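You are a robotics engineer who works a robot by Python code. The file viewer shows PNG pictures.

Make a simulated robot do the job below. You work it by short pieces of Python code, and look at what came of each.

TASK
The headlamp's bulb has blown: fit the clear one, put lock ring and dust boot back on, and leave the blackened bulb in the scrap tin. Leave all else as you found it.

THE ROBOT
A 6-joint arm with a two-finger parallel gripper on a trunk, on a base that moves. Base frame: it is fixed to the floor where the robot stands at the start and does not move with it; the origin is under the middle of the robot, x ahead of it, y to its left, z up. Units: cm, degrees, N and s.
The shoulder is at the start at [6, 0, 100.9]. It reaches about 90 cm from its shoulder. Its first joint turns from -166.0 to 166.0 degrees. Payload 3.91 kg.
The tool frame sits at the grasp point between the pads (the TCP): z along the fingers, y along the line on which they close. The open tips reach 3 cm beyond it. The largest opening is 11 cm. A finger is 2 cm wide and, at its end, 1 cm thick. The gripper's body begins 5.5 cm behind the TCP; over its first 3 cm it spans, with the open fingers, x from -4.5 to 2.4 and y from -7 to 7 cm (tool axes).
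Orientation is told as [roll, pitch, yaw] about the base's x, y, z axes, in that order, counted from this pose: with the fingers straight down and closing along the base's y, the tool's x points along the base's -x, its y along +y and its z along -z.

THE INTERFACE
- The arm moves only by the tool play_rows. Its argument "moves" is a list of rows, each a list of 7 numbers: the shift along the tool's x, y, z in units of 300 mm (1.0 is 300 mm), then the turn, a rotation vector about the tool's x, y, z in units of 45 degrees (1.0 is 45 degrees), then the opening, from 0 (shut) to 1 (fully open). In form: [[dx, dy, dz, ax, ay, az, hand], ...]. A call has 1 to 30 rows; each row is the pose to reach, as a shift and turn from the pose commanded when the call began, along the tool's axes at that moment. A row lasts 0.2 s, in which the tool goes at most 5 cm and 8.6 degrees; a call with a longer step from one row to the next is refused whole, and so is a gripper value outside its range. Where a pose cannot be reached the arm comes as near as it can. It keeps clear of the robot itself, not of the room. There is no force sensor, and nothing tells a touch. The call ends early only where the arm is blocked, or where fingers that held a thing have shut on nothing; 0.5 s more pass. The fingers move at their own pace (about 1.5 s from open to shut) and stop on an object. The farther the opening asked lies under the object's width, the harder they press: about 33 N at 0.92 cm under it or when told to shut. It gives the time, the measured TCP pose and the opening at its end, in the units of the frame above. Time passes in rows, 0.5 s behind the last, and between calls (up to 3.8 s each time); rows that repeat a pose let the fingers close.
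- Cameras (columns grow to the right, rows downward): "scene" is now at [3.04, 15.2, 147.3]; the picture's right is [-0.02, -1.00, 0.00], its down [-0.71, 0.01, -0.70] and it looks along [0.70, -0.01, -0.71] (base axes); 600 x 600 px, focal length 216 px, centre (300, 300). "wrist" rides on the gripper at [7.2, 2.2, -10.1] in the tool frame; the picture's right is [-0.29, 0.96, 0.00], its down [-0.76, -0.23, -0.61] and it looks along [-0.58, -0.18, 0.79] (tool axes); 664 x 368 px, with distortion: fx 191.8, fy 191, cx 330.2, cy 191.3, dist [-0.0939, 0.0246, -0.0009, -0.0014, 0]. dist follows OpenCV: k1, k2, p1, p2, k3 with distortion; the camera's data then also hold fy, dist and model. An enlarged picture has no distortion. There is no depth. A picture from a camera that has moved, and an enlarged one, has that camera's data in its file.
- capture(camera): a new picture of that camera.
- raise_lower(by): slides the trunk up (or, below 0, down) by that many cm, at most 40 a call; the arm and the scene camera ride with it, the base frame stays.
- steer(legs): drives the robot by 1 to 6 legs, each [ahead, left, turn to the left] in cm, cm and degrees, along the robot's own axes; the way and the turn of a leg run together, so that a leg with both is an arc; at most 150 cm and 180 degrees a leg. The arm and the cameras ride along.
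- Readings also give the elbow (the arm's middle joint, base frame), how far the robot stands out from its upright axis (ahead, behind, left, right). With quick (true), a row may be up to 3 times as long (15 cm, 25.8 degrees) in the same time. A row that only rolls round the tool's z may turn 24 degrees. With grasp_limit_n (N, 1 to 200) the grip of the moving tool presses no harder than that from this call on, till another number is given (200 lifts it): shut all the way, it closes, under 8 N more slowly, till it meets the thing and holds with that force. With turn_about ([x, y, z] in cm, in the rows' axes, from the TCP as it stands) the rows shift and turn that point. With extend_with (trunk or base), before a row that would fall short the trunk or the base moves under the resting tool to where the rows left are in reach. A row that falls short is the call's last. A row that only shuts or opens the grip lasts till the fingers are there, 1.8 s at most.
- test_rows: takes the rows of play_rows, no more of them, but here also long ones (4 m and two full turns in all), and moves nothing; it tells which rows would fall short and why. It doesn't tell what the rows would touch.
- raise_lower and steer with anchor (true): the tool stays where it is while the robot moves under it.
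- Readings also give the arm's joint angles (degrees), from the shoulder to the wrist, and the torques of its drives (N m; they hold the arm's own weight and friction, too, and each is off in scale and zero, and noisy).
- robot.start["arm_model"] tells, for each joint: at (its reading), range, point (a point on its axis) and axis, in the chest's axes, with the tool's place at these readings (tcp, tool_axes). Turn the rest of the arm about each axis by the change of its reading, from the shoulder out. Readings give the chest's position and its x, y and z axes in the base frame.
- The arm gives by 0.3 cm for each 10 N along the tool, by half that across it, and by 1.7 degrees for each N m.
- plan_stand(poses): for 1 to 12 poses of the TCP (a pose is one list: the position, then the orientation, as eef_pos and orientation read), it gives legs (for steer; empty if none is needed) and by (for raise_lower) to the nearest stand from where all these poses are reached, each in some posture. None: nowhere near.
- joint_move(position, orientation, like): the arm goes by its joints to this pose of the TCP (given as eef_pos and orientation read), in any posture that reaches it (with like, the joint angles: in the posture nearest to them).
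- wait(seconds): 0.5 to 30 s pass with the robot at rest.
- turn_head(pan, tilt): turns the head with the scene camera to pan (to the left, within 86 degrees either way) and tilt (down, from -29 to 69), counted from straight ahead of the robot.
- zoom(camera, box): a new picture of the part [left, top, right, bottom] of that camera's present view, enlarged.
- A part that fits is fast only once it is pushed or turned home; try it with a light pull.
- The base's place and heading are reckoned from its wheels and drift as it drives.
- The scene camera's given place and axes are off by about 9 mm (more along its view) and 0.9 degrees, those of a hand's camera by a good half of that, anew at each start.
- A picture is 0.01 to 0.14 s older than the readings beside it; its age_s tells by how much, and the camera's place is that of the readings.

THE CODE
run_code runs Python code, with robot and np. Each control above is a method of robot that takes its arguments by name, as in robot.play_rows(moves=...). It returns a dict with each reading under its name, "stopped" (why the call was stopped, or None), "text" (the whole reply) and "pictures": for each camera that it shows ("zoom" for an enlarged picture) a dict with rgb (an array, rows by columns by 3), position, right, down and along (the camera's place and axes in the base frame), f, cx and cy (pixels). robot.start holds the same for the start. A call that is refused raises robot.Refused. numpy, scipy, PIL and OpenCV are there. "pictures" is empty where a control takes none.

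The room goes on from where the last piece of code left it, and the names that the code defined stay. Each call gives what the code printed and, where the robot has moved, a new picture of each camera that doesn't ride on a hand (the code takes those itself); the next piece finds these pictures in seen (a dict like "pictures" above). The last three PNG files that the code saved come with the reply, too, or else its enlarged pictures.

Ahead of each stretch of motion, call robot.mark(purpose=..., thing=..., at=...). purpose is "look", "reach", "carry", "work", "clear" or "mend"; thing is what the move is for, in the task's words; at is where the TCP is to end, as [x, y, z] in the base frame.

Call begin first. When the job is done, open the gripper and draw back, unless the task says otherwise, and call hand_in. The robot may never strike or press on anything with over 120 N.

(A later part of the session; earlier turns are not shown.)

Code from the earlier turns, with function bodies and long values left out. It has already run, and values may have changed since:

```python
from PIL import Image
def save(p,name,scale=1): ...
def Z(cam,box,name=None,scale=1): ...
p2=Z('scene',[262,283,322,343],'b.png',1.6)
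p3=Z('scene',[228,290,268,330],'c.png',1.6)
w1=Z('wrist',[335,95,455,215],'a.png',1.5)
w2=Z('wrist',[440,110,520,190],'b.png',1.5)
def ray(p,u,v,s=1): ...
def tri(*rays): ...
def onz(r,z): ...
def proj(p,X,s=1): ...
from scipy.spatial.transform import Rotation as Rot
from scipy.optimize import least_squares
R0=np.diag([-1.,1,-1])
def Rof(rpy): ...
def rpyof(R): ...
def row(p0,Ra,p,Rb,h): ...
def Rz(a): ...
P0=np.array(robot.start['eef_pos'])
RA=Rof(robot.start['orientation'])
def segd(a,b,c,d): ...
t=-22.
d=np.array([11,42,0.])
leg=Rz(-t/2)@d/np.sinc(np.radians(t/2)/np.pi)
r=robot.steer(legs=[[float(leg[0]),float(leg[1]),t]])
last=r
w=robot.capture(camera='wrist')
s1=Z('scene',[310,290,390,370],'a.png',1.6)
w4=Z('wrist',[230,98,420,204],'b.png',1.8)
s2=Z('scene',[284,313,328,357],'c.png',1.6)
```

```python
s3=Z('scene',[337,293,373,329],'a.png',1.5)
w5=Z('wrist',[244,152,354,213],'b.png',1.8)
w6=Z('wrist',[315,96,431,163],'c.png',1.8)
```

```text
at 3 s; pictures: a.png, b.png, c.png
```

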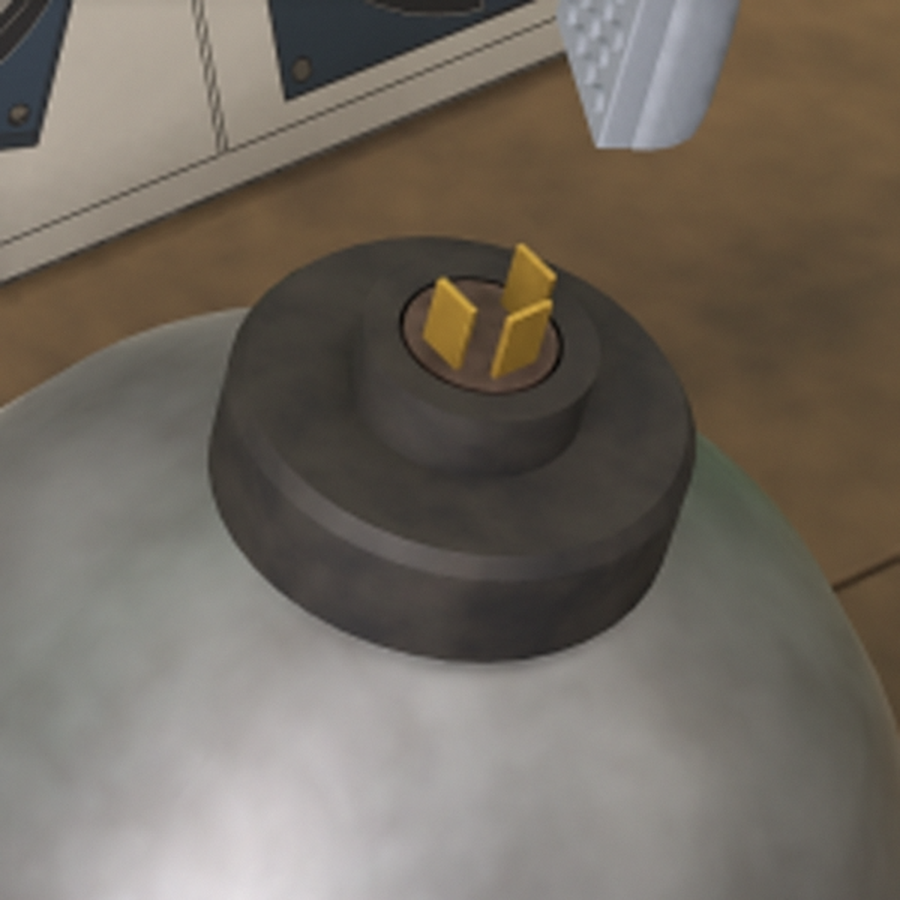

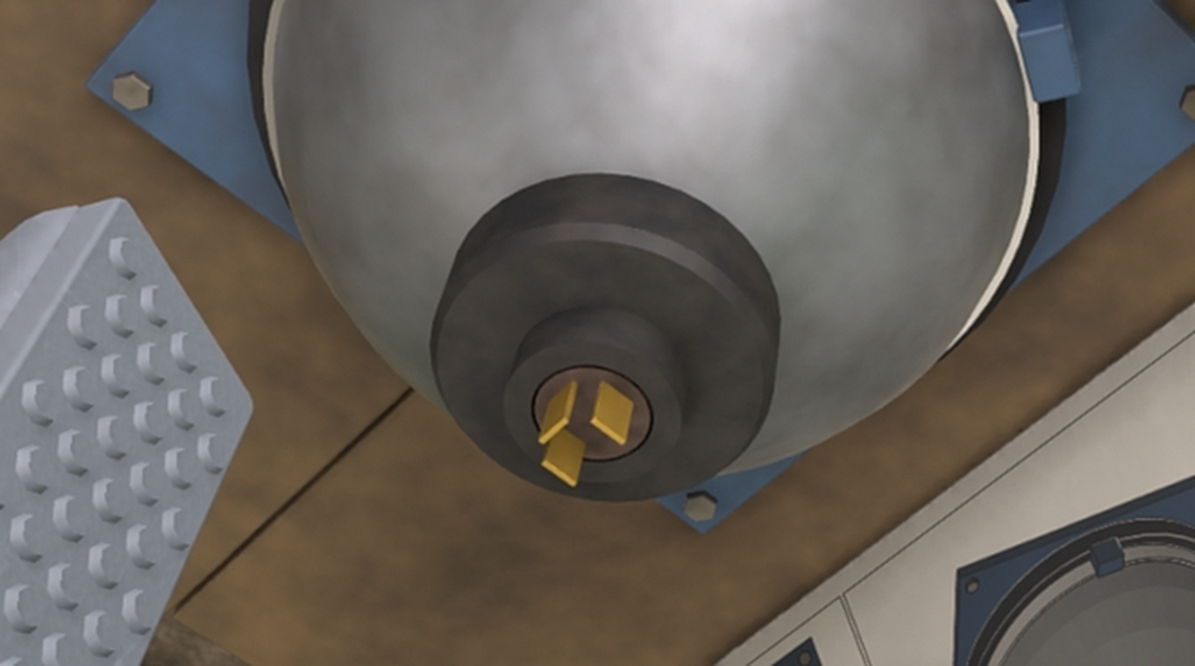

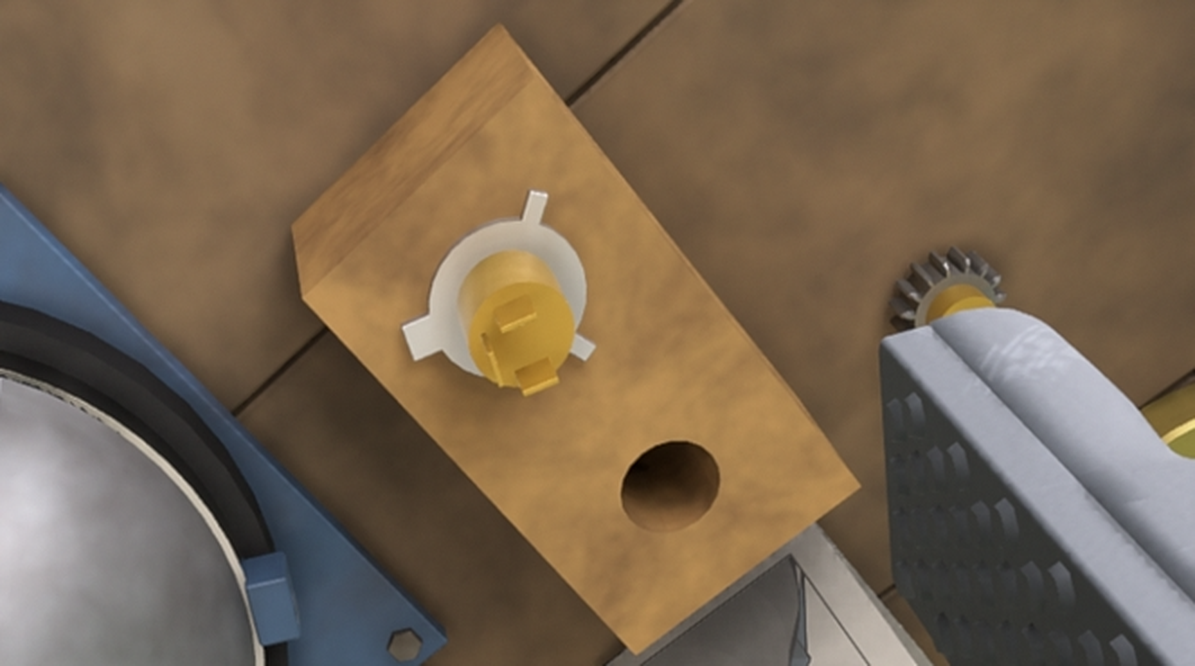

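```python
OBS=[]  # (pic, cam, stand, name, u, v, sigma_px, toolpose)
def pose(r): return (np.array(r['eef_pos'],float),Rof(r['orientation']),float(r['grip_width']))
def add(p,cam,s,d,stand=1,tp=None,sig=0.8):
    for n,(u,v) in d.items(): OBS.append((p,cam,stand,n,u/s,v/s,sig,tp))
T1=pose(last)
add(p2,'s',1.6,dict(bNL=(116,903),bNR=(895,842),bFR=(787,295),bFL=(114,339),cNL=(80,946),cNR=(934,877),top=(472,215)),0)
add(w1,'w',1.5,dict(bNL=(637,63),bNR=(281,198),bFR=(369,447),cNL=(652,38),cNR=(262,187),top=(556,412)),0)
add(p3,'s',1.6,dict(sp=(420,405),tNL=(224,662),tNR=(637,637),tFL=(294,125),tFR=(666,102),uNL=(286,881),uNR=(679,852),hole=(468,238)),0,sig=1.2)
add(w2,'w',1.5,dict(sp=(497,292),tNL=(571,140),tNR=(352,211),tFL=(527,445),uNL=(465,89),uNR=(272,158)),0)
add(s1,'s',1.6,dict(bNL=(424,800),bNR=(890,556),bFL=(91,372),cNL=(415,840),cNR=(925,570),top=(555,194)))
add(s2,'s',1.6,dict(sp=(554,405),tNL=(471,720),tNR=(818,558),tFL=(112,173),tFR=(437,42),uNL=(461,906),uNR=(793,744),hole=(363,230),bFL=(734,174)),sig=1.2)
add(s3,'s',1.5,dict(top=(482,335)),sig=1.2)
add(w4,'w',1.8,dict(bNL=(449,82),bNR=(174,398),bFL=(777,404),bFR=(495,632),cNL=(449,41),cNR=(150,393),top=(432,578)))
add(w5,'w',1.8,dict(bNR=(130,92),bFR=(700,508),top=(592,414)))
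add(w6,'w',1.8,dict(sp=(521,335),tNL=(537,70),tNR=(303,297),tFL=(861,486),tFR=(637,655),uNL=(499,24),uNR=(292,229),hole=(670,486),bFL=(404,646)))
add(w5,'w',1.8,{'F+-':(121,198),'F--':(253,405)},tp=T1,sig=2)
add(w6,'w',1.8,{'F++':(881,340),'F-+':(897,585)},tp=T1,sig=2)
add(s3,'s',1.5,{'F+-':(598,148)},tp=T1,sig=3)
def corr(p,c):
    R=np.stack([p['right'],p['down'],p['along']],1).astype(float)
    U,_,Vt=np.linalg.svd(R);R=U@Vt
    R2=R@Rot.from_rotvec(c[3:6],degrees=True).as_matrix()
    q=dict(p);q['position']=np.array(p['position'])+R@c[:3];q['right'],q['down'],q['along']=R2.T
    return q
LM={}
SAME=[['bNL','bNR','bFR','bFL'],['cNL','cNR'],['tNL','tNR','tFL','tFR','hole'],['uNL','uNR']]
def BA(verbose=True):
    global CS,CW,LM,FP
    names=sorted({o[3] for o in OBS if o[3][0]!='F'})
    for n in names:
        if n not in LM: LM[n]=tri(*[ray(o[0],o[4],o[5]) for o in OBS if o[3]==n])[0]
    x0=np.concatenate([np.zeros(15),[0.7,3.,0],*[LM[n] for n in names]])
    def f(x):
        cs,cw,od,fp=x[:6],x[6:12],x[12:15],x[15:18]
        L={n:x[18+3*i:21+3*i] for i,n in enumerate(names)}
        res=[];cache={}
        for p,cam,st,n,u,v,sg,tp in OBS:
            if id(p) not in cache: cache[id(p)]=corr(p,cs if cam=='s' else cw)
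            q=cache[id(p)]
            if n[0]=='F':
                X=tp[0]+tp[1]@np.array([fp[0]*(1 if n[1]=='+' else -1),(tp[2]/2+fp[2])*(1 if n[2]=='+' else -1),fp[1]])
            else: X=L[n]
            if st==0: X=Rz(od[2])@X+[od[0],od[1],0]
            res+=list((proj(q,X)-[u,v])/sg)
        res+=list(cs/[.5,.5,.8,.55,.55,.55])+list(cw/[.3,.3,.45,.3,.3,.3])+list(od/[.7,.7,.7])+[(fp[1]-3)/.25,(fp[0]-.8)/.4,fp[2]/.1]
        for g in SAME:
            zz=np.array([L[n][2] for n in g]);res+=list((zz-zz.mean())/.02)
        for a,b in (('tNL','uNL'),('tNR','uNR')): res+=list((L[a]-L[b])[:2]/.03)
        return np.array(res)
    s=least_squares(f,x0)
    x=s.x;CS,CW,FP=x[:6],x[6:12],x[15:18]
    sd=np.sqrt(np.diag(np.linalg.inv(s.jac.T@s.jac)))
    for i,n in enumerate(names): LM[n]=x[18+3*i:21+3*i]
    if verbose:
        print('cs',CS,sd[:6],'\ncw',CW,sd[6:12],'\nod',x[12:15],'fp',FP,'rms',np.sqrt(np.mean(s.fun**2)))
        for i,n in enumerate(names): print(n,LM[n],sd[18+3*i:21+3*i])
        for i,o in enumerate(OBS):
            e=s.fun[2*i:2*i+2]
            if np.abs(e).max()>2.5: print('out',i,o[1],o[3],e)
BA()
```

```text
cs [ 0.57  0.   -0.42  0.46  0.33 -0.68] [0.16 0.18 0.52 0.11 0.12 0.1 ] 
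cw [ 0.14  0.25  1.01 -0.22 -0.08 -0.33] [0.03 0.12 0.2  0.12 0.1  0.1 ] 
od [-0.13  0.06 -0.1 ] fp [0.97 2.89 0.08] rms 0.716958928430047
bFL [66.77 26.16 81.26] [0.24 0.11 0.49]
bFR [68.47  8.16 81.25] [0.27 0.3  0.49]
bNL [48.8  24.48 81.26] [0.09 0.12 0.49]
bNR [50.46  6.46 81.26] [0.11 0.31 0.49]
cNL [47.89 25.27 80.92] [0.09 0.12 0.49]
cNR [49.73  5.58 80.92] [0.11 0.32 0.49]
hole [65.01 34.37 85.58] [0.22 0.07 0.45]
sp [58.94 33.77 87.92] [0.16 0.06 0.42]
tFL [67.79 37.81 85.58] [0.25 0.09 0.45]
tFR [68.38 31.5  85.58] [0.26 0.08 0.45]
tNL [55.53 36.69 85.59] [0.13 0.07 0.45]
tNR [56.14 30.33 85.57] [0.13 0.07 0.45]
top [58.62 16.31 93.75] [0.16 0.2  0.37]
uNL [55.53 36.67 80.23] [0.13 0.08 0.5 ]
uNR [56.16 30.33 80.23] [0.13 0.08 0.5 ]
out 14 s tNL [-1.31  2.52]
out 54 w tNL [-1.06  3.43]
at 3 s; pictures: none, as the robot has not moved
```

```python
from PIL import ImageDraw
def C(p): return corr(p,CS if p['rgb'].shape[0]==600 else CW)
def circ(c,r,z,n=180):
    a=np.linspace(0,2*np.pi,n);return np.stack([c[0]+r*np.cos(a),c[1]+r*np.sin(a),z+0*a],1)
def over(p,curves,name,s=1.5):
    im=Image.fromarray(p['rgb'].astype(np.uint8));im=im.resize((int(im.width*s),int(im.height*s)),Image.LANCZOS);d=ImageDraw.Draw(im)
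    cols=['red','lime','cyan','magenta','yellow','blue','orange']
    for i,c in enumerate(curves):
        for u,v in proj(C(p),c,s): d.point((u,v),fill=cols[i%7]);d.point((u+1,v),fill=cols[i%7])
    im.save(name)
def fitrz(c,views,z0=92,r=None):
    def f(x):
        return [np.linalg.norm(onz(ray(C(p),u,v,s),x[1])[:2]-c[:2])-x[0] for p,s,pts in views for u,v in pts]+([] if r is None else [(x[0]-r)*100])
    s=least_squares(f,[2,z0]);return s.x,np.abs(s.fun).max().round(3)
LC=LM['top'][:2]
print('bottom',fitrz(LC,[(s3,1.5,[(480,661),(330,620),(230,530),(600,637)]),(w5,1.8,[(600,173),(480,222),(720,215)])]))
print('chamfer low',fitrz(LC,[(s3,1.5,[(480,580),(330,535),(600,570)]),(w5,1.8,[(600,222),(720,266),(500,250)])]))
print('chamfer top',fitrz(LC,[(s3,1.5,[(480,556),(330,510),(430,237)]),(w5,1.8,[(600,241),(610,501),(710,280)])]))
print('collar top',fitrz(LC,[(s3,1.5,[(500,422),(600,355),(363,315)]),(w5,1.8,[(592,342),(504,410),(681,420),(595,483)])]))
zt=LM['tNL'][2]+0.2
SP=LM['sp'][:2]
for p,s,pts in [(w6,1.8,[(402,326),(414,360),(531,191),(548,193),(595,346),(586,361),(468,335),(574,333),(429,300),(586,290)]),(s2,1.6,[(683,450),(692,489),(477,591),(497,596),(441,409),(456,395)])]:
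    for u,v in pts:
        X=onz(ray(C(p),u,v,s),zt)[:2]-SP;print(X,np.linalg.norm(X).round(2),np.degrees(np.arctan2(X[1],X[0])).round(1))
print('base r',fitrz(SP,[(w6,1.8,[(468,335),(574,333),(521,282)]),(s2,1.6,[(484,405),(624,405),(554,458)])],88))
for a,b in [((442,279),(591,422)),((475,310),(625,444)),((521,244),(543,462)),((555,276),(576,485)),((507,317),(540,442)),((551,299),(568,420))]:
    X,e=tri(ray(C(s3),*a,1.5),ray(C(w5),*b,1.8));print('pin',X-[*LC,0],e[0])
```

```text
bottom (array([ 3.33, 90.43]), np.float64(0.084))
chamfer low (array([ 3.16, 91.91]), np.float64(0.111))
chamfer top (array([ 3.19, 92.5 ]), np.float64(0.093))
collar top (array([ 1.69, 93.74]), np.float64(0.03))
[-0.99 -2.07] 2.3 -115.6
[-0.21 -2.3 ] 2.31 -95.1
[-1.62  1.64] 2.3 134.7
[-1.36  1.89] 2.33 125.7
[2.05 0.97] 2.27 25.4
[2.21 0.64] 2.3 16.2
[ 0.08 -1.06] 1.06 -85.6
[1.51 0.77] 1.69 26.9
[-1.09 -1.29] 1.69 -130.1
[0.87 1.46] 1.7 59.2
[-0.22 -2.3 ] 2.31 -95.5
[-0.96 -2.1 ] 2.31 -114.7
[-1.4   1.88] 2.35 126.7
[-1.61  1.63] 2.29 134.6
[2.03 0.96] 2.25 25.3
[2.19 0.62] 2.28 15.8
base r (array([ 1.1 , 87.99]), np.float64(0.025))
pin [-1.46  2.3  97.26] 0.12609246011776698
pin [ 1.89 -1.47 91.75] 0.13166249990804424
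pin [-1.46  1.12 97.46] 0.07937664941914162
pin [ 2.08 -3.09 91.65] 0.11263053887976698
pin [-0.79  0.09 95.14] 0.32392416380203903
pin [-0.72 -0.03 94.96] 0.3268631810468787
at 3 s; pictures: none, as the robot has not moved
```

```python
from scipy.spatial.transform import Slerp
CMD=dict(p=np.array(last['eef_pos'],float),R=Rof(last['orientation']),yaw=last['orientation'][2],h=11.)
def send(poses,**kw):
    """poses: list of (p,yaw or R,width cm)"""
    global last
    rows=[]
    for p,y,h in poses:
        rw=list(CMD['R'].T@(np.array(p,float)-CMD['p'])/30)
        if np.ndim(y)==0 and abs(CMD['R'][2,2]+1)<1e-9: rw+=[0,0,-(y-CMD['yaw'])/45]
        else: rw+=list(Rot.from_matrix(CMD['R'].T@Rof([0,0,y] if np.ndim(y)==0 else y)).as_rotvec(degrees=True)/45)
        rows.append([float(v) for v in rw]+[float(np.clip(h/11,0,1))])
    r=robot.play_rows(moves=rows,**kw)
    p,y,h=poses[-1]
    o=[0,0,y] if np.ndim(y)==0 else y
    CMD.update(p=np.array(p,float),R=Rof(o),yaw=o[2],h=h)
    last=r
    print(len(rows),'rows t',r['time'],'pos',r['eef_pos'],'err',np.array(r['eef_pos'])-CMD['p'],'ori',r['orientation'],'cmdyaw',round(o[2],1),'grip',r['grip_width'],'\n   q',r['joint angles'],'tq',r['joint torques'],'STOPPED '+str(r['stopped']) if r['stopped'] else '')
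    if r['stopped']: print(r['text']); raise RuntimeError('stopped')
    return r
def path(wps,yaw=None,h=None,v=3.5,w=7.5,rad=4.,yr=(0,1),hr=(0,1),nmin=2):
    """rounded polyline from the commanded pose, eased in and out"""
    pts=[CMD['p']]+[np.array(x,float) for x in wps]
    dense=[pts[0]]
    for i in range(1,len(pts)-1):
        a,b,c=pts[i-1:i+2];la,lc=np.linalg.norm(b-a),np.linalg.norm(c-b)
        rr=rad[i-1] if np.ndim(rad) else rad
        s=b+(a-b)/la*min(rr,la*(.5 if i>1 else 1));e=b+(c-b)/lc*min(rr,lc*(.5 if i<len(pts)-2 else 1))
        for t in np.linspace(0,1,20): dense.append((1-t)**2*s+2*t*(1-t)*b+t*t*e)
    dense.append(pts[-1]);dense=np.array(dense)
    L=np.r_[0,np.cumsum(np.linalg.norm(np.diff(dense,axis=0),axis=1)+1e-9)]
    y0,h0=CMD['yaw'],CMD['h'];y1=y0 if yaw is None else yaw;h1=h0 if h is None else h
    for n in range(nmin,200):
        k=np.arange(n)+.5;sp=np.minimum(1,np.minimum(k/2.,(n-k)/2.5));u=np.cumsum(sp)/sp.sum()
        P=np.stack([np.interp(u*L[-1],L,dense[:,j]) for j in range(3)],1)
        Y=y0+(y1-y0)*np.clip((u-yr[0])/(yr[1]-yr[0]),0,1);H=h0+(h1-h0)*np.clip((u-hr[0])/(hr[1]-hr[0]),0,1)
        if np.diff(np.r_[0,u]).max()*L[-1]<=v and np.abs(np.diff(np.r_[y0,Y])).max()<=w: break
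    return list(zip(P,Y,H))
def go(wps,lim=None,**k):
    ps=path(wps,**k);kw={} if lim is None else dict(grasp_limit_n=lim)
    assert len(ps)<=30,len(ps)
    return send(ps,**kw)
def grip(h,lim=None,n=1):
    kw={} if lim is None else dict(grasp_limit_n=lim)
    return send([(CMD['p'],CMD['yaw'],h)]*n,**kw)
def mark(p,t,at): robot.mark(purpose=p,thing=t,at=[round(float(x),2) for x in at])
mark('reach','dust boot',[58.6,16.3,93.8])
go([[58.62,16.31,103],[58.62,16.31,97.5]],h=9.5,rad=5)
T2=pose(last)
w=robot.capture(camera='wrist');save(w['pictures']['wrist'],'a.png',1.5)
w7=Z('wrist',[190,50,470,205],'b.png',1.8)
s4=Z('scene',[325,270,395,340],'c.png',1.5)
```

```text
10 rows t 5.9 pos [58.4, 16.27, 97.54] err [-0.22 -0.04  0.04] ori [0.1, 0.0, -22.6] cmdyaw -22.6 grip 9.65 
   q [7.5, 33.4, 0.0, 77.5, 0.0, 69.0, -7.5] tq [-0.63, -11.3, -0.45, -7.91, -0.11, 0.13, -0.02]
at 6 s; pictures: scene, a.png, b.png, c.png
```

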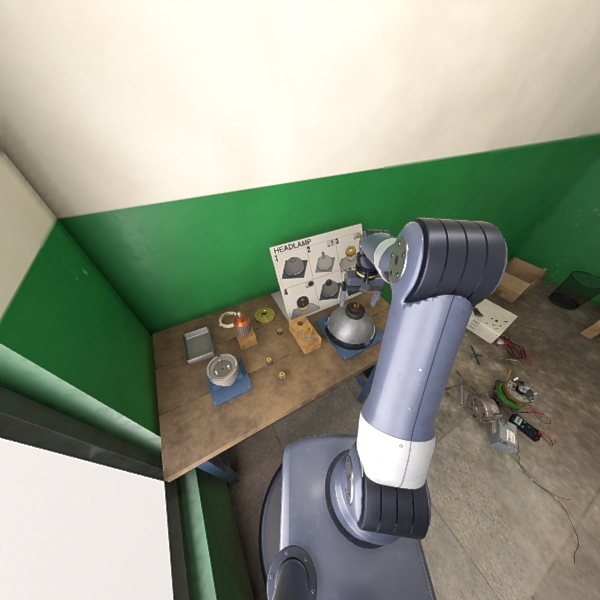

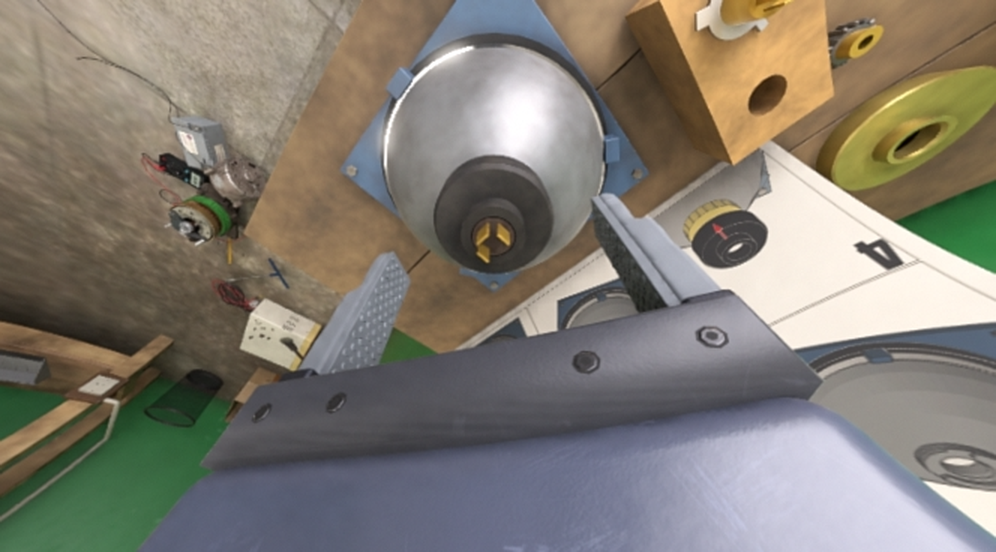

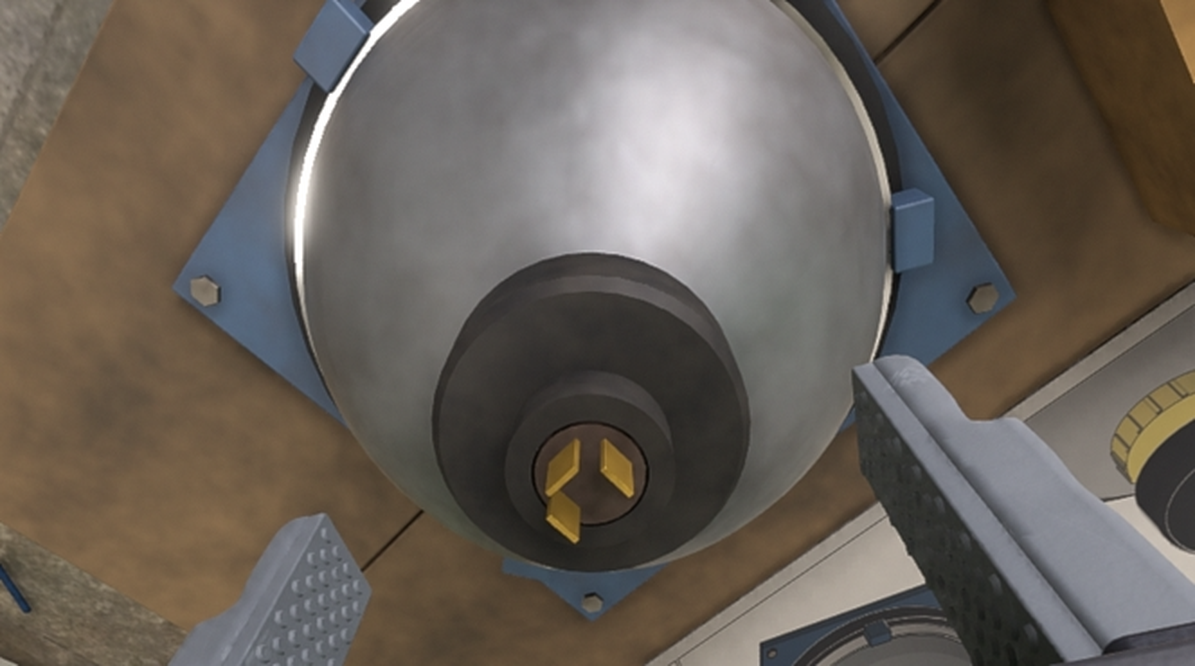

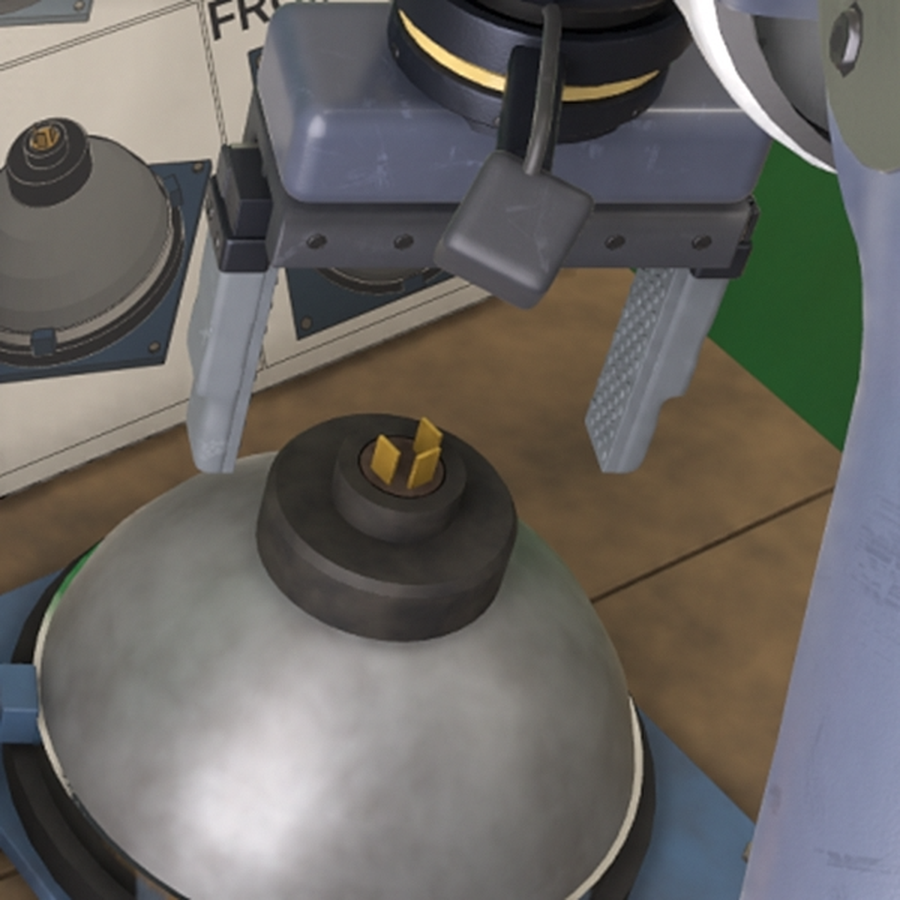

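```python
pb=Z('scene',[328,222,376,270],'a.png',1.5)
w8=Z('wrist',[400,0,600,112],'b.png',1.8)
s5=Z('scene',[255,325,345,415],'c.png',1.5)
add(w7,'w',1.8,dict(bNR=(203,292),bFL=(985,299),bFR=(592,604),cNR=(173,289),top=(590,473)))
add(w7,'w',1.8,{'F+-':(325,513),'F--':(372,592),'F++':(852,368),'F-+':(861,476)},tp=T2,sig=2)
add(s4,'s',1.5,{'F+-':(605,472),'F--':(585,421),'F++':(233,472)},tp=T2,sig=2)
add(s4,'s',1.5,dict(top=(402,466)))
BA()
```

```text
cs [ 0.36  0.13 -0.8   0.59  0.47 -0.68] [0.09 0.17 0.2  0.08 0.07 0.07] 
cw [ 0.16  0.18  0.94 -0.45 -0.15 -0.27] [0.02 0.12 0.17 0.06 0.05 0.08] 
od [ 0.02  0.34 -0.11] fp [0.98 2.86 0.09] rms 0.8813956648586385
bFL [67.02 25.98 80.98] [0.06 0.05 0.22]
bFR [68.73  7.8  80.98] [0.07 0.06 0.22]
bNL [48.85 24.32 80.98] [0.06 0.05 0.22]
bNR [50.52  6.12 80.99] [0.05 0.06 0.22]
cNL [47.95 25.11 80.63] [0.06 0.05 0.22]
cNR [49.78  5.23 80.64] [0.05 0.06 0.22]
hole [65.24 34.28 85.31] [0.06 0.05 0.22]
sp [59.11 33.69 87.66] [0.06 0.05 0.22]
tFL [68.05 37.75 85.31] [0.07 0.05 0.22]
tFR [68.65 31.38 85.3 ] [0.07 0.05 0.22]
tNL [55.67 36.63 85.31] [0.05 0.05 0.22]
tNR [56.29 30.21 85.29] [0.05 0.04 0.22]
top [58.75 16.08 93.58] [0.05 0.04 0.21]
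uNL [55.68 36.6  79.9 ] [0.06 0.05 0.22]
uNR [56.31 30.2  79.91] [0.05 0.05 0.22]
out 54 w tNL [-1.18  3.75]
out 74 w F++ [-0.1 -3. ]
out 75 w F-+ [ 0.07 -4.47]
at 6 s; pictures: a.png, b.png, c.png
```

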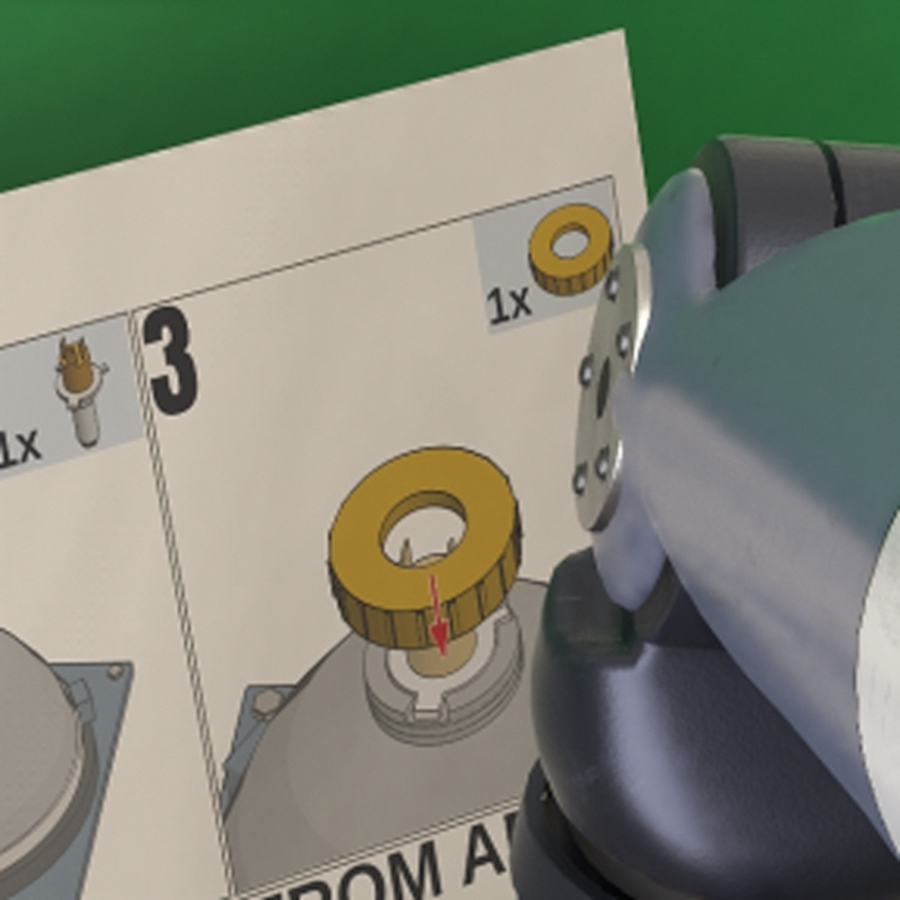

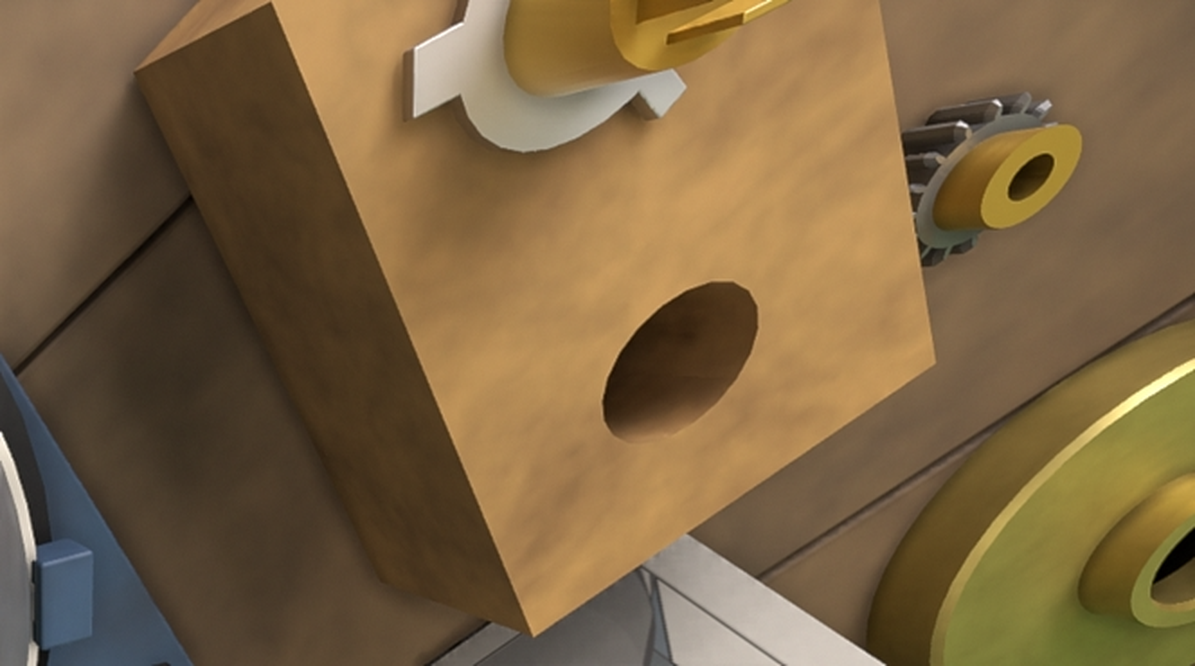

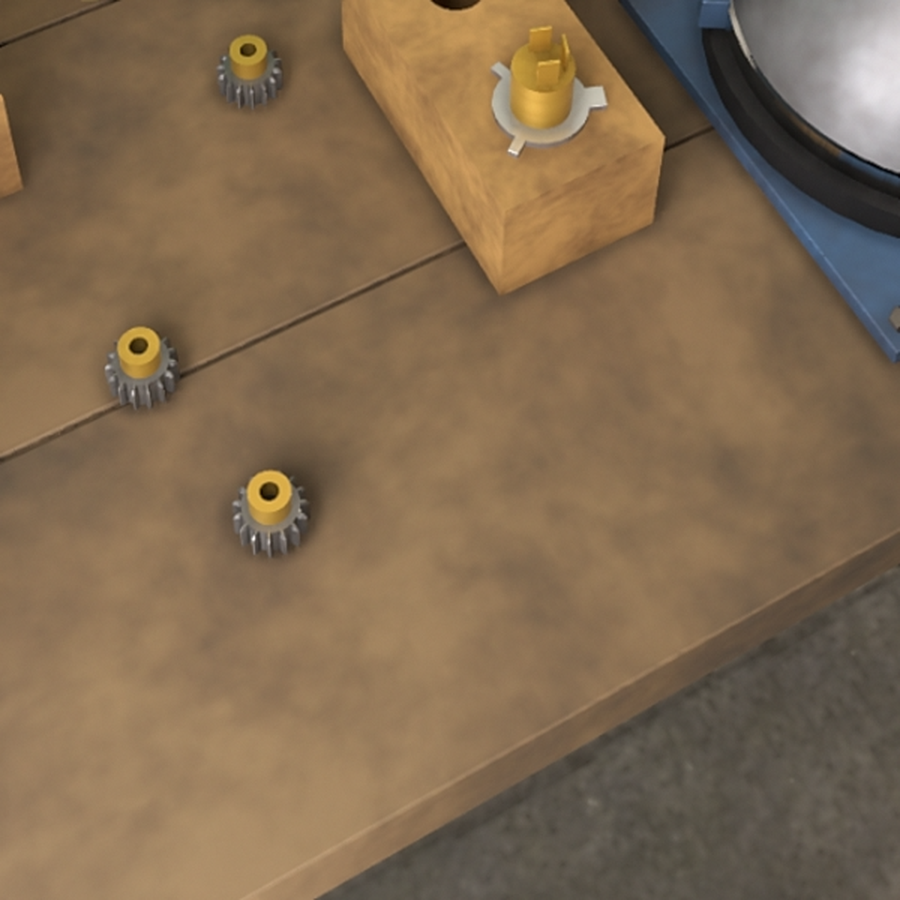

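```python
np.set_printoptions(precision=3,suppress=True,linewidth=150)
for p,T in ((w1,pose(robot.start)),(w5,T1),(w6,T1),(w7,T2),(w8,T2)):
    print(T[1].T@(p['position']-T[0]),T[1].T@p['right'],T[1].T@p['down'],T[1].T@p['along'],p['f'],p['cx'],p['cy'])
print({k:v for k,v in robot.zoom(camera='wrist',box=[200,60,460,200]).items() if k!='pictures'})
print({k:v for k,v in robot.capture(camera='wrist').items() if k!='pictures'})
print(last['text'])
OBS[:]=[o for o in OBS if not (o[0] is w6 and o[3]=='tNL')]
add(w8,'w',1.8,dict(tNR=(272,2),uNR=(134,71),tFR=(534,636),tFL=(935,361),hole=(681,362)))
BA()
for n,a,zz in [('g1',(269,491),82.4),('g2',(138,346),82.4),('e1',(243,898),80),('e2',(898,531),80)]: print(n,onz(ray(C(s5),*a,1.5),zz))
```

```text
[  7.274   2.177 -10.26 ] [-0.288  0.958  0.001] [-0.762 -0.228 -0.606] [-0.58  -0.176  0.795] 557.3 132.0 297.8
[  7.325   2.269 -10.17 ] [-0.289  0.957  0.001] [-0.761 -0.229 -0.608] [-0.581 -0.177  0.794] 1136.9 521.6 238.6
[  7.325   2.269 -10.17 ] [-0.289  0.957  0.001] [-0.761 -0.229 -0.608] [-0.581 -0.177  0.794] 990.0 98.4 517.2
[  7.146   2.275 -10.216] [-0.29   0.957  0.002] [-0.759 -0.229 -0.609] [-0.582 -0.179  0.793] 419.4 330.7 337.5
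[  7.146   2.275 -10.216] [-0.29   0.957  0.002] [-0.759 -0.229 -0.609] [-0.582 -0.179  0.793] 552.7 -196.4 606.1
{'stopped': None, 'text': '2.37 times; it has an f, cx and cy of its own', '2.37 times; it has an f, cx and cy of its own': ''}
{'stopped': None, 'text': 'taken', 'taken': ''}
time: 5.9
eef_pos: [58.4, 16.27, 97.54]
orientation: [0.1, 0.0, -22.6]
grip_width: 9.65
joint angles: [7.5, 33.4, 0.0, 77.5, 0.0, 69.0, -7.5]
joint torques: [-0.63, -11.3, -0.45, -7.91, -0.11, 0.13, -0.02]
elbow: [31.72, 31.51, 132.83]
joints allow a turn about the tool's z of: [180.0, -160.0]
trunk travel left (down, up): [-44.9, 14.1]
robot x, y, heading: [11.34, 42.78, -22.4]
stands out: [58.1, 29.6, 29.6, 29.6]
chest position: [11.52, 42.71, 100.98]
chest axes: [[0.9231, -0.3847, -0.0008], [0.3847, 0.9231, -0.0003], [0.0009, 0.0, 1.0]]
head pan, tilt: [-1.0, 45.4]
cs [ 0.416  0.108 -0.621  0.601  0.462 -0.718] [0.091 0.166 0.176 0.077 0.071 0.071] 
cw [ 0.16   0.169  0.986 -0.521 -0.161 -0.316] [0.017 0.12  0.173 0.046 0.042 0.077] 
od [-0.004  0.264 -0.08 ] fp [0.972 2.828 0.068] rms 0.8104442484338338
bFL [67.017 25.95  81.059] [0.059 0.045 0.211]
bFR [68.737  7.802 81.061] [0.058 0.049 0.212]
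bNL [48.903 24.281 81.058] [0.052 0.043 0.211]
bNR [50.57   6.134 81.067] [0.045 0.042 0.211]
cNL [47.999 25.073 80.711] [0.053 0.044 0.211]
cNR [49.834  5.246 80.725] [0.046 0.043 0.211]
hole [65.252 34.236 85.365] [0.052 0.047 0.207]
sp [59.124 33.64  87.715] [0.055 0.043 0.21 ]
tFL [68.06  37.684 85.354] [0.055 0.05  0.207]
tFR [68.662 31.328 85.353] [0.053 0.046 0.208]
tNL [55.723 36.532 85.366] [0.055 0.047 0.207]
tNR [56.324 30.172 85.344] [0.047 0.041 0.207]
top [58.763 16.078 93.625] [0.045 0.037 0.208]
uNL [55.714 36.525 79.974] [0.055 0.047 0.21 ]
uNR [56.333 30.158 79.985] [0.049 0.043 0.209]
out 73 w F++ [-0.089 -2.895]
out 74 w F-+ [ 0.054 -4.373]
g1 [50.869 46.91  82.4  ]
g2 [57.402 49.19  82.4  ]
e1 [40.631 51.552 80.   ]
e2 [42.69 28.15 80.  ]
at 6 s; pictures: 039_zoom.png
```

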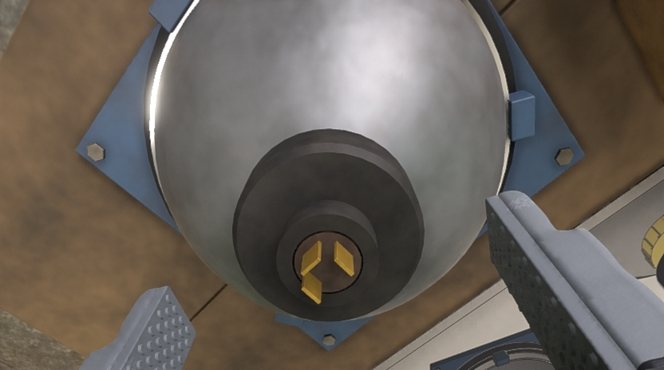

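```python
KP=np.array([7.24,2.23,-10.16]);KR=np.stack([[-0.289,0.957,0.001],[-0.761,-0.229,-0.608],[-0.581,-0.177,0.794]],1);U,_,Vt=np.linalg.svd(KR);KR=U@Vt
def tpw(p,g=None):
    R=np.stack([p['right'],p['down'],p['along']],1);U,_,Vt=np.linalg.svd(R);R=U@Vt@KR.T
    return (p['position']-R@KP,R,last['grip_width'] if g is None else g)
T1n=tpw(w5,10.99);T2n=tpw(w7,9.65)
OBS[:]=[o[:7]+((T1n if o[7] is T1 else T2n if o[7] is T2 else o[7]),) for o in OBS]
BA()
print(T1n[0]-T1[0],T2n[0]-CMD['p'],rpyof(T1n[1]),rpyof(T2n[1]))
LC=LM['top'][:2]
print('bottom',fitrz(LC,[(s3,1.5,[(480,661),(330,620),(230,530),(600,637)]),(w5,1.8,[(600,173)]),(w7,1.8,[(592,252)])]))
print('chamfer low',fitrz(LC,[(s3,1.5,[(480,580),(330,535),(600,570)]),(w5,1.8,[(600,222)]),(w7,1.8,[(592,275),(432,425),(749,425)])]))
cv=[circ(LC,3.35,90.3),circ(LC,3.35,92.0),circ(LC,3.15,92.3),circ(LC,1.7,93.62),circ(LC,1.1,93.62)]
over(w7,cv,'a.png',1.8);over(s3,cv,'b.png')
```

```text
cs [ 0.363  0.196 -0.715  0.663  0.475 -0.732] [0.091 0.167 0.176 0.077 0.071 0.071] 
cw [ 0.182  0.124  0.874 -0.549 -0.171 -0.307] [0.017 0.12  0.173 0.046 0.042 0.077] 
od [-0.021  0.221 -0.075] fp [0.976 2.849 0.094] rms 0.6515711086432006
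bFL [66.956 26.015 81.152] [0.059 0.045 0.211]
bFR [68.676  7.873 81.154] [0.058 0.049 0.212]
bNL [48.844 24.349 81.149] [0.052 0.043 0.211]
bNR [50.512  6.211 81.158] [0.045 0.042 0.211]
cNL [47.943 25.14  80.796] [0.053 0.044 0.211]
cNR [49.778  5.321 80.811] [0.046 0.043 0.211]
hole [65.192 34.3   85.445] [0.052 0.047 0.207]
sp [59.065 33.706 87.793] [0.055 0.043 0.21 ]
tFL [68.001 37.746 85.433] [0.055 0.05  0.207]
tFR [68.602 31.393 85.434] [0.053 0.046 0.207]
tNL [55.665 36.595 85.445] [0.055 0.046 0.207]
tNR [56.266 30.238 85.424] [0.047 0.041 0.207]
top [58.698 16.155 93.709] [0.045 0.037 0.208]
uNL [55.658 36.588 80.059] [0.055 0.047 0.209]
uNR [56.277 30.223 80.07 ] [0.049 0.043 0.209]
[-0.063  0.069  0.01 ] [-0.112 -0.063  0.112] [  0.005  -0.002 -22.606] [  0.018  -0.097 -22.677]
bottom (array([ 3.394, 90.455]), np.float64(0.061))
chamfer low (array([ 3.376, 92.135]), np.float64(0.048))
at 6 s; pictures: a.png, b.png
```

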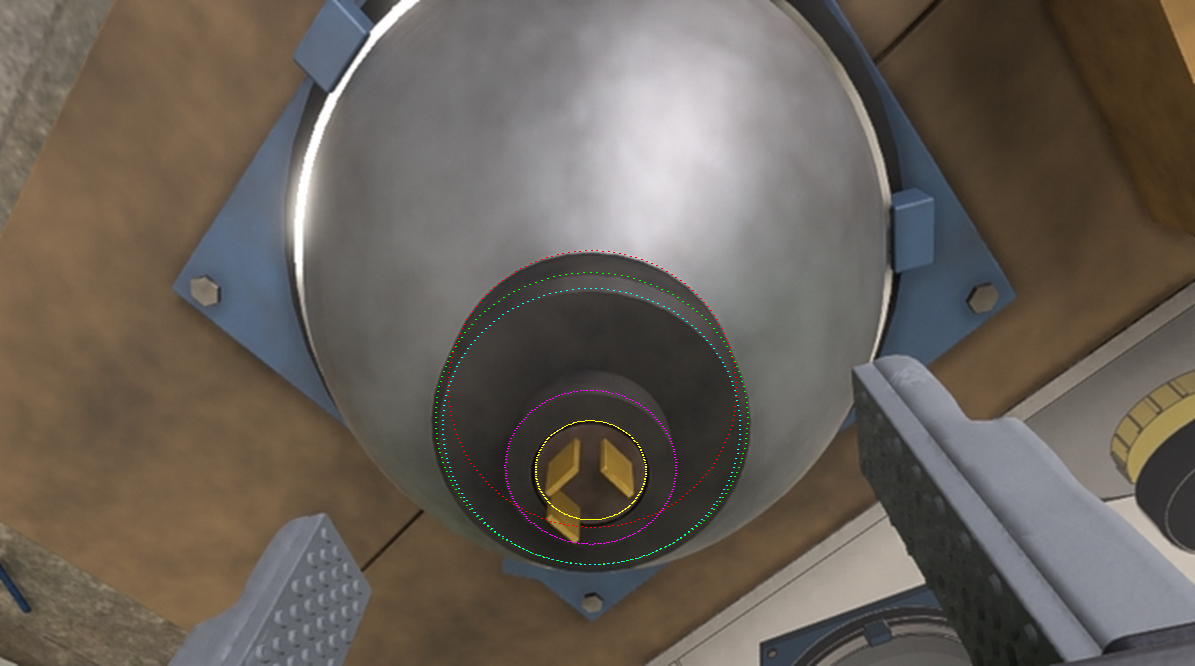

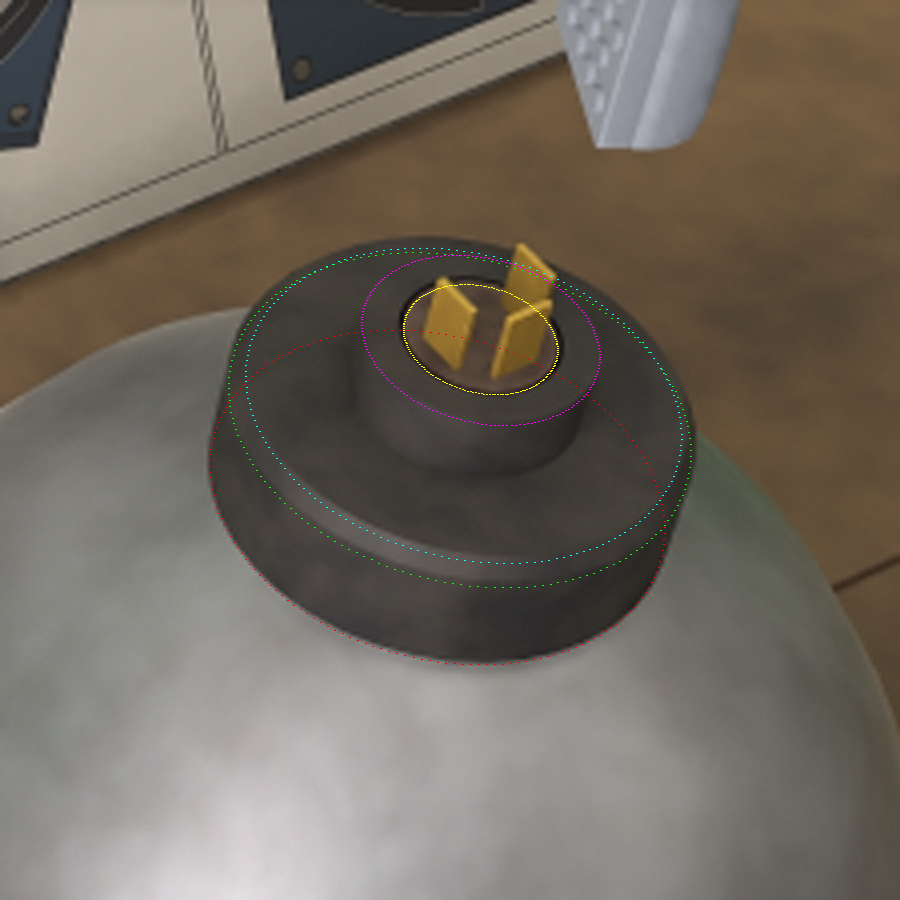

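```python
np.set_printoptions(precision=2,suppress=True,linewidth=150)
OFF=np.array([-0.11,-0.06,0.11])
LCc=LC-OFF[:2]
ps=path([[*LCc,93.5]],h=8.2,v=2)
send(ps+[(ps[-1][0],ps[-1][1],5.6)])
wb=Z('wrist',[200,105,480,260],'a.png',1.8);sb=Z('scene',[333,285,381,333],'b.png',1.5)
T=tpw(wb);print(T[0]-CMD['p'],rpyof(T[1]))
```

```text
5 rows t 7.6 pos [58.78, 16.08, 93.57] err [-0.03 -0.13  0.07] ori [-0.1, 0.1, -22.6] cmdyaw -22.6 grip 6.66 
   q [7.4, 36.9, 0.0, 79.6, -0.2, 63.6, -7.3] tq [-1.98, -11.61, -0.41, -7.57, 0.41, 0.16, -0.08] 
[ 0.01 -0.14  0.06] [ -0.17   0.15 -22.65]
at 8 s; pictures: scene, a.png, b.png
```

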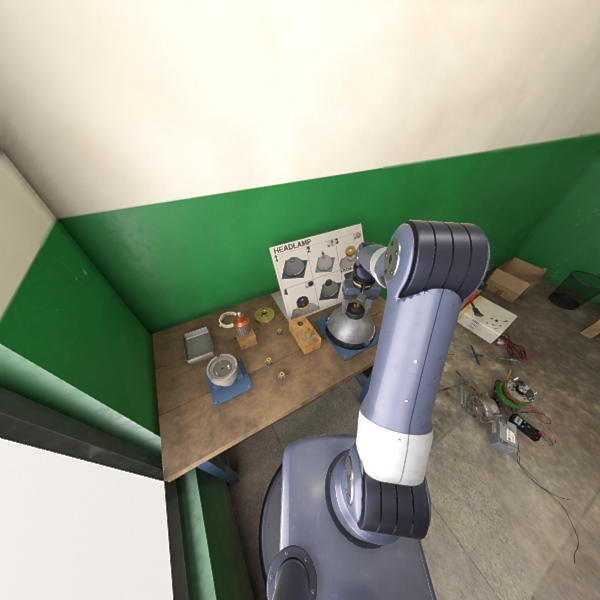

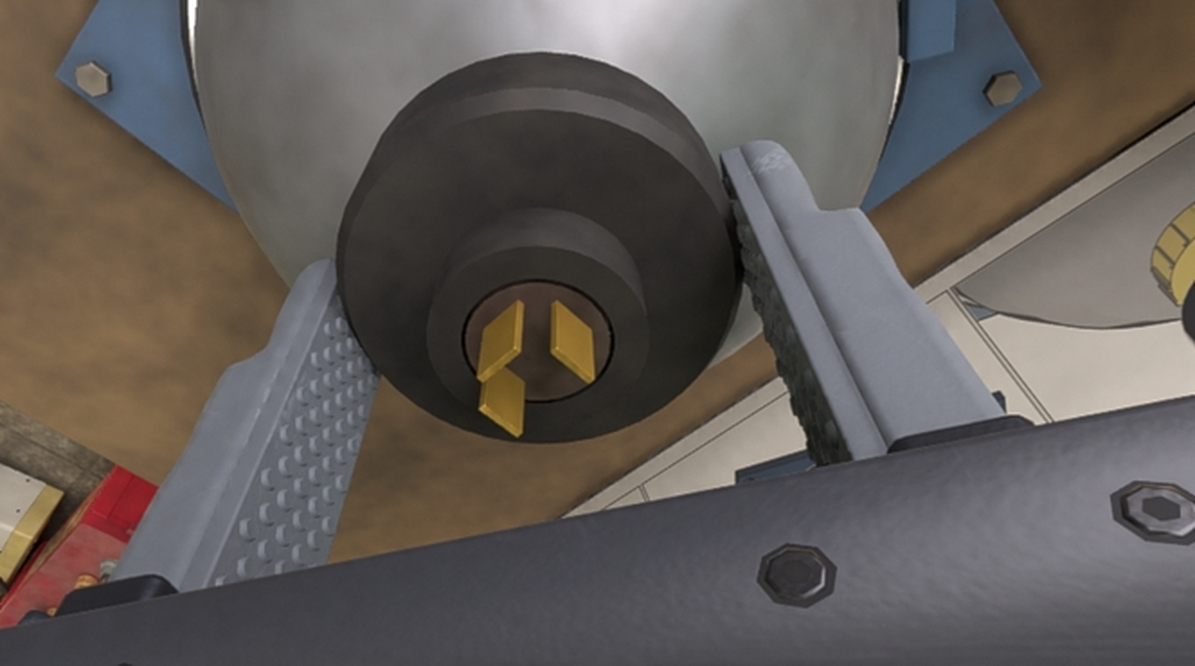

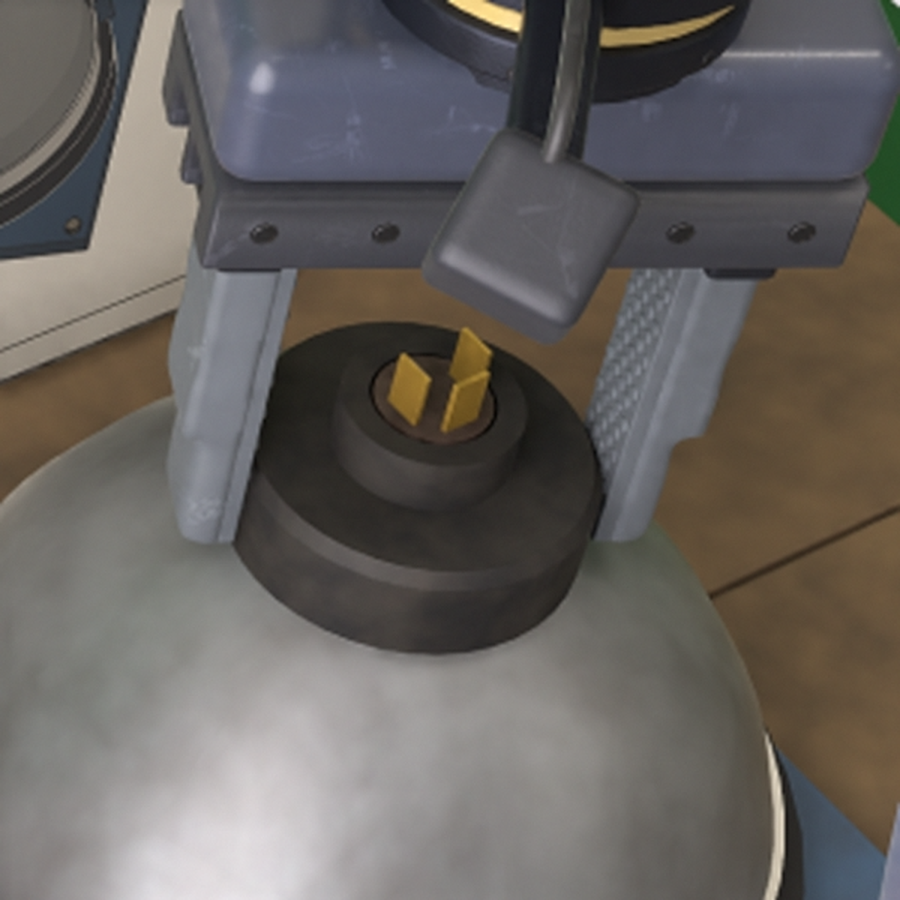

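```python
T3=tpw(wb)
add(wb,'w',1.8,dict(top=(538,341),bNR=(91,80),bFL=(1003,90),cNR=(55,75)))
add(wb,'w',1.8,{'F++':(720,153)},tp=T3,sig=2)
add(sb,'s',1.5,{'F++':(233,543),'F+-':(596,541)},tp=T3,sig=3)
BA(False);print(LM['top'],LM['sp'],LM['uNL'],CW,FP)
LCc=LCc+np.array([-0.03,-0.08])
mark('work','dust boot',[*LCc,100])
send([([*LCc,93.5+d],CMD['yaw'],5.6) for d in (0.2,0.5,0.9,1.4,2.0,2.8,3.8,5.0,6.0,6.5)])
wb2=Z('wrist',[200,85,480,240],'a.png',1.8);sb2=Z('scene',[333,280,381,328],'b.png',1.5)
T=tpw(wb2);print(T[0]-CMD['p'],rpyof(T[1]))
```

```text
[58.69 16.16 93.71] [59.06 33.72 87.8 ] [55.66 36.61 80.07] [ 0.18  0.13  0.85 -0.54 -0.16 -0.29] [0.98 2.85 0.1 ]
10 rows t 10.1 pos [58.69, 16.17, 100.06] err [-0.09  0.04  0.06] ori [0.0, 0.1, -22.6] cmdyaw -22.6 grip 6.71 
   q [7.5, 32.2, 0.0, 74.7, -0.1, 73.1, -7.5] tq [-0.44, -11.48, -0.42, -8.25, -0.14, 0.02, -0.02] 
[-0.15 -0.11  0.07] [  0.08   0.11 -22.65]
at 10 s; pictures: scene, a.png, b.png
```

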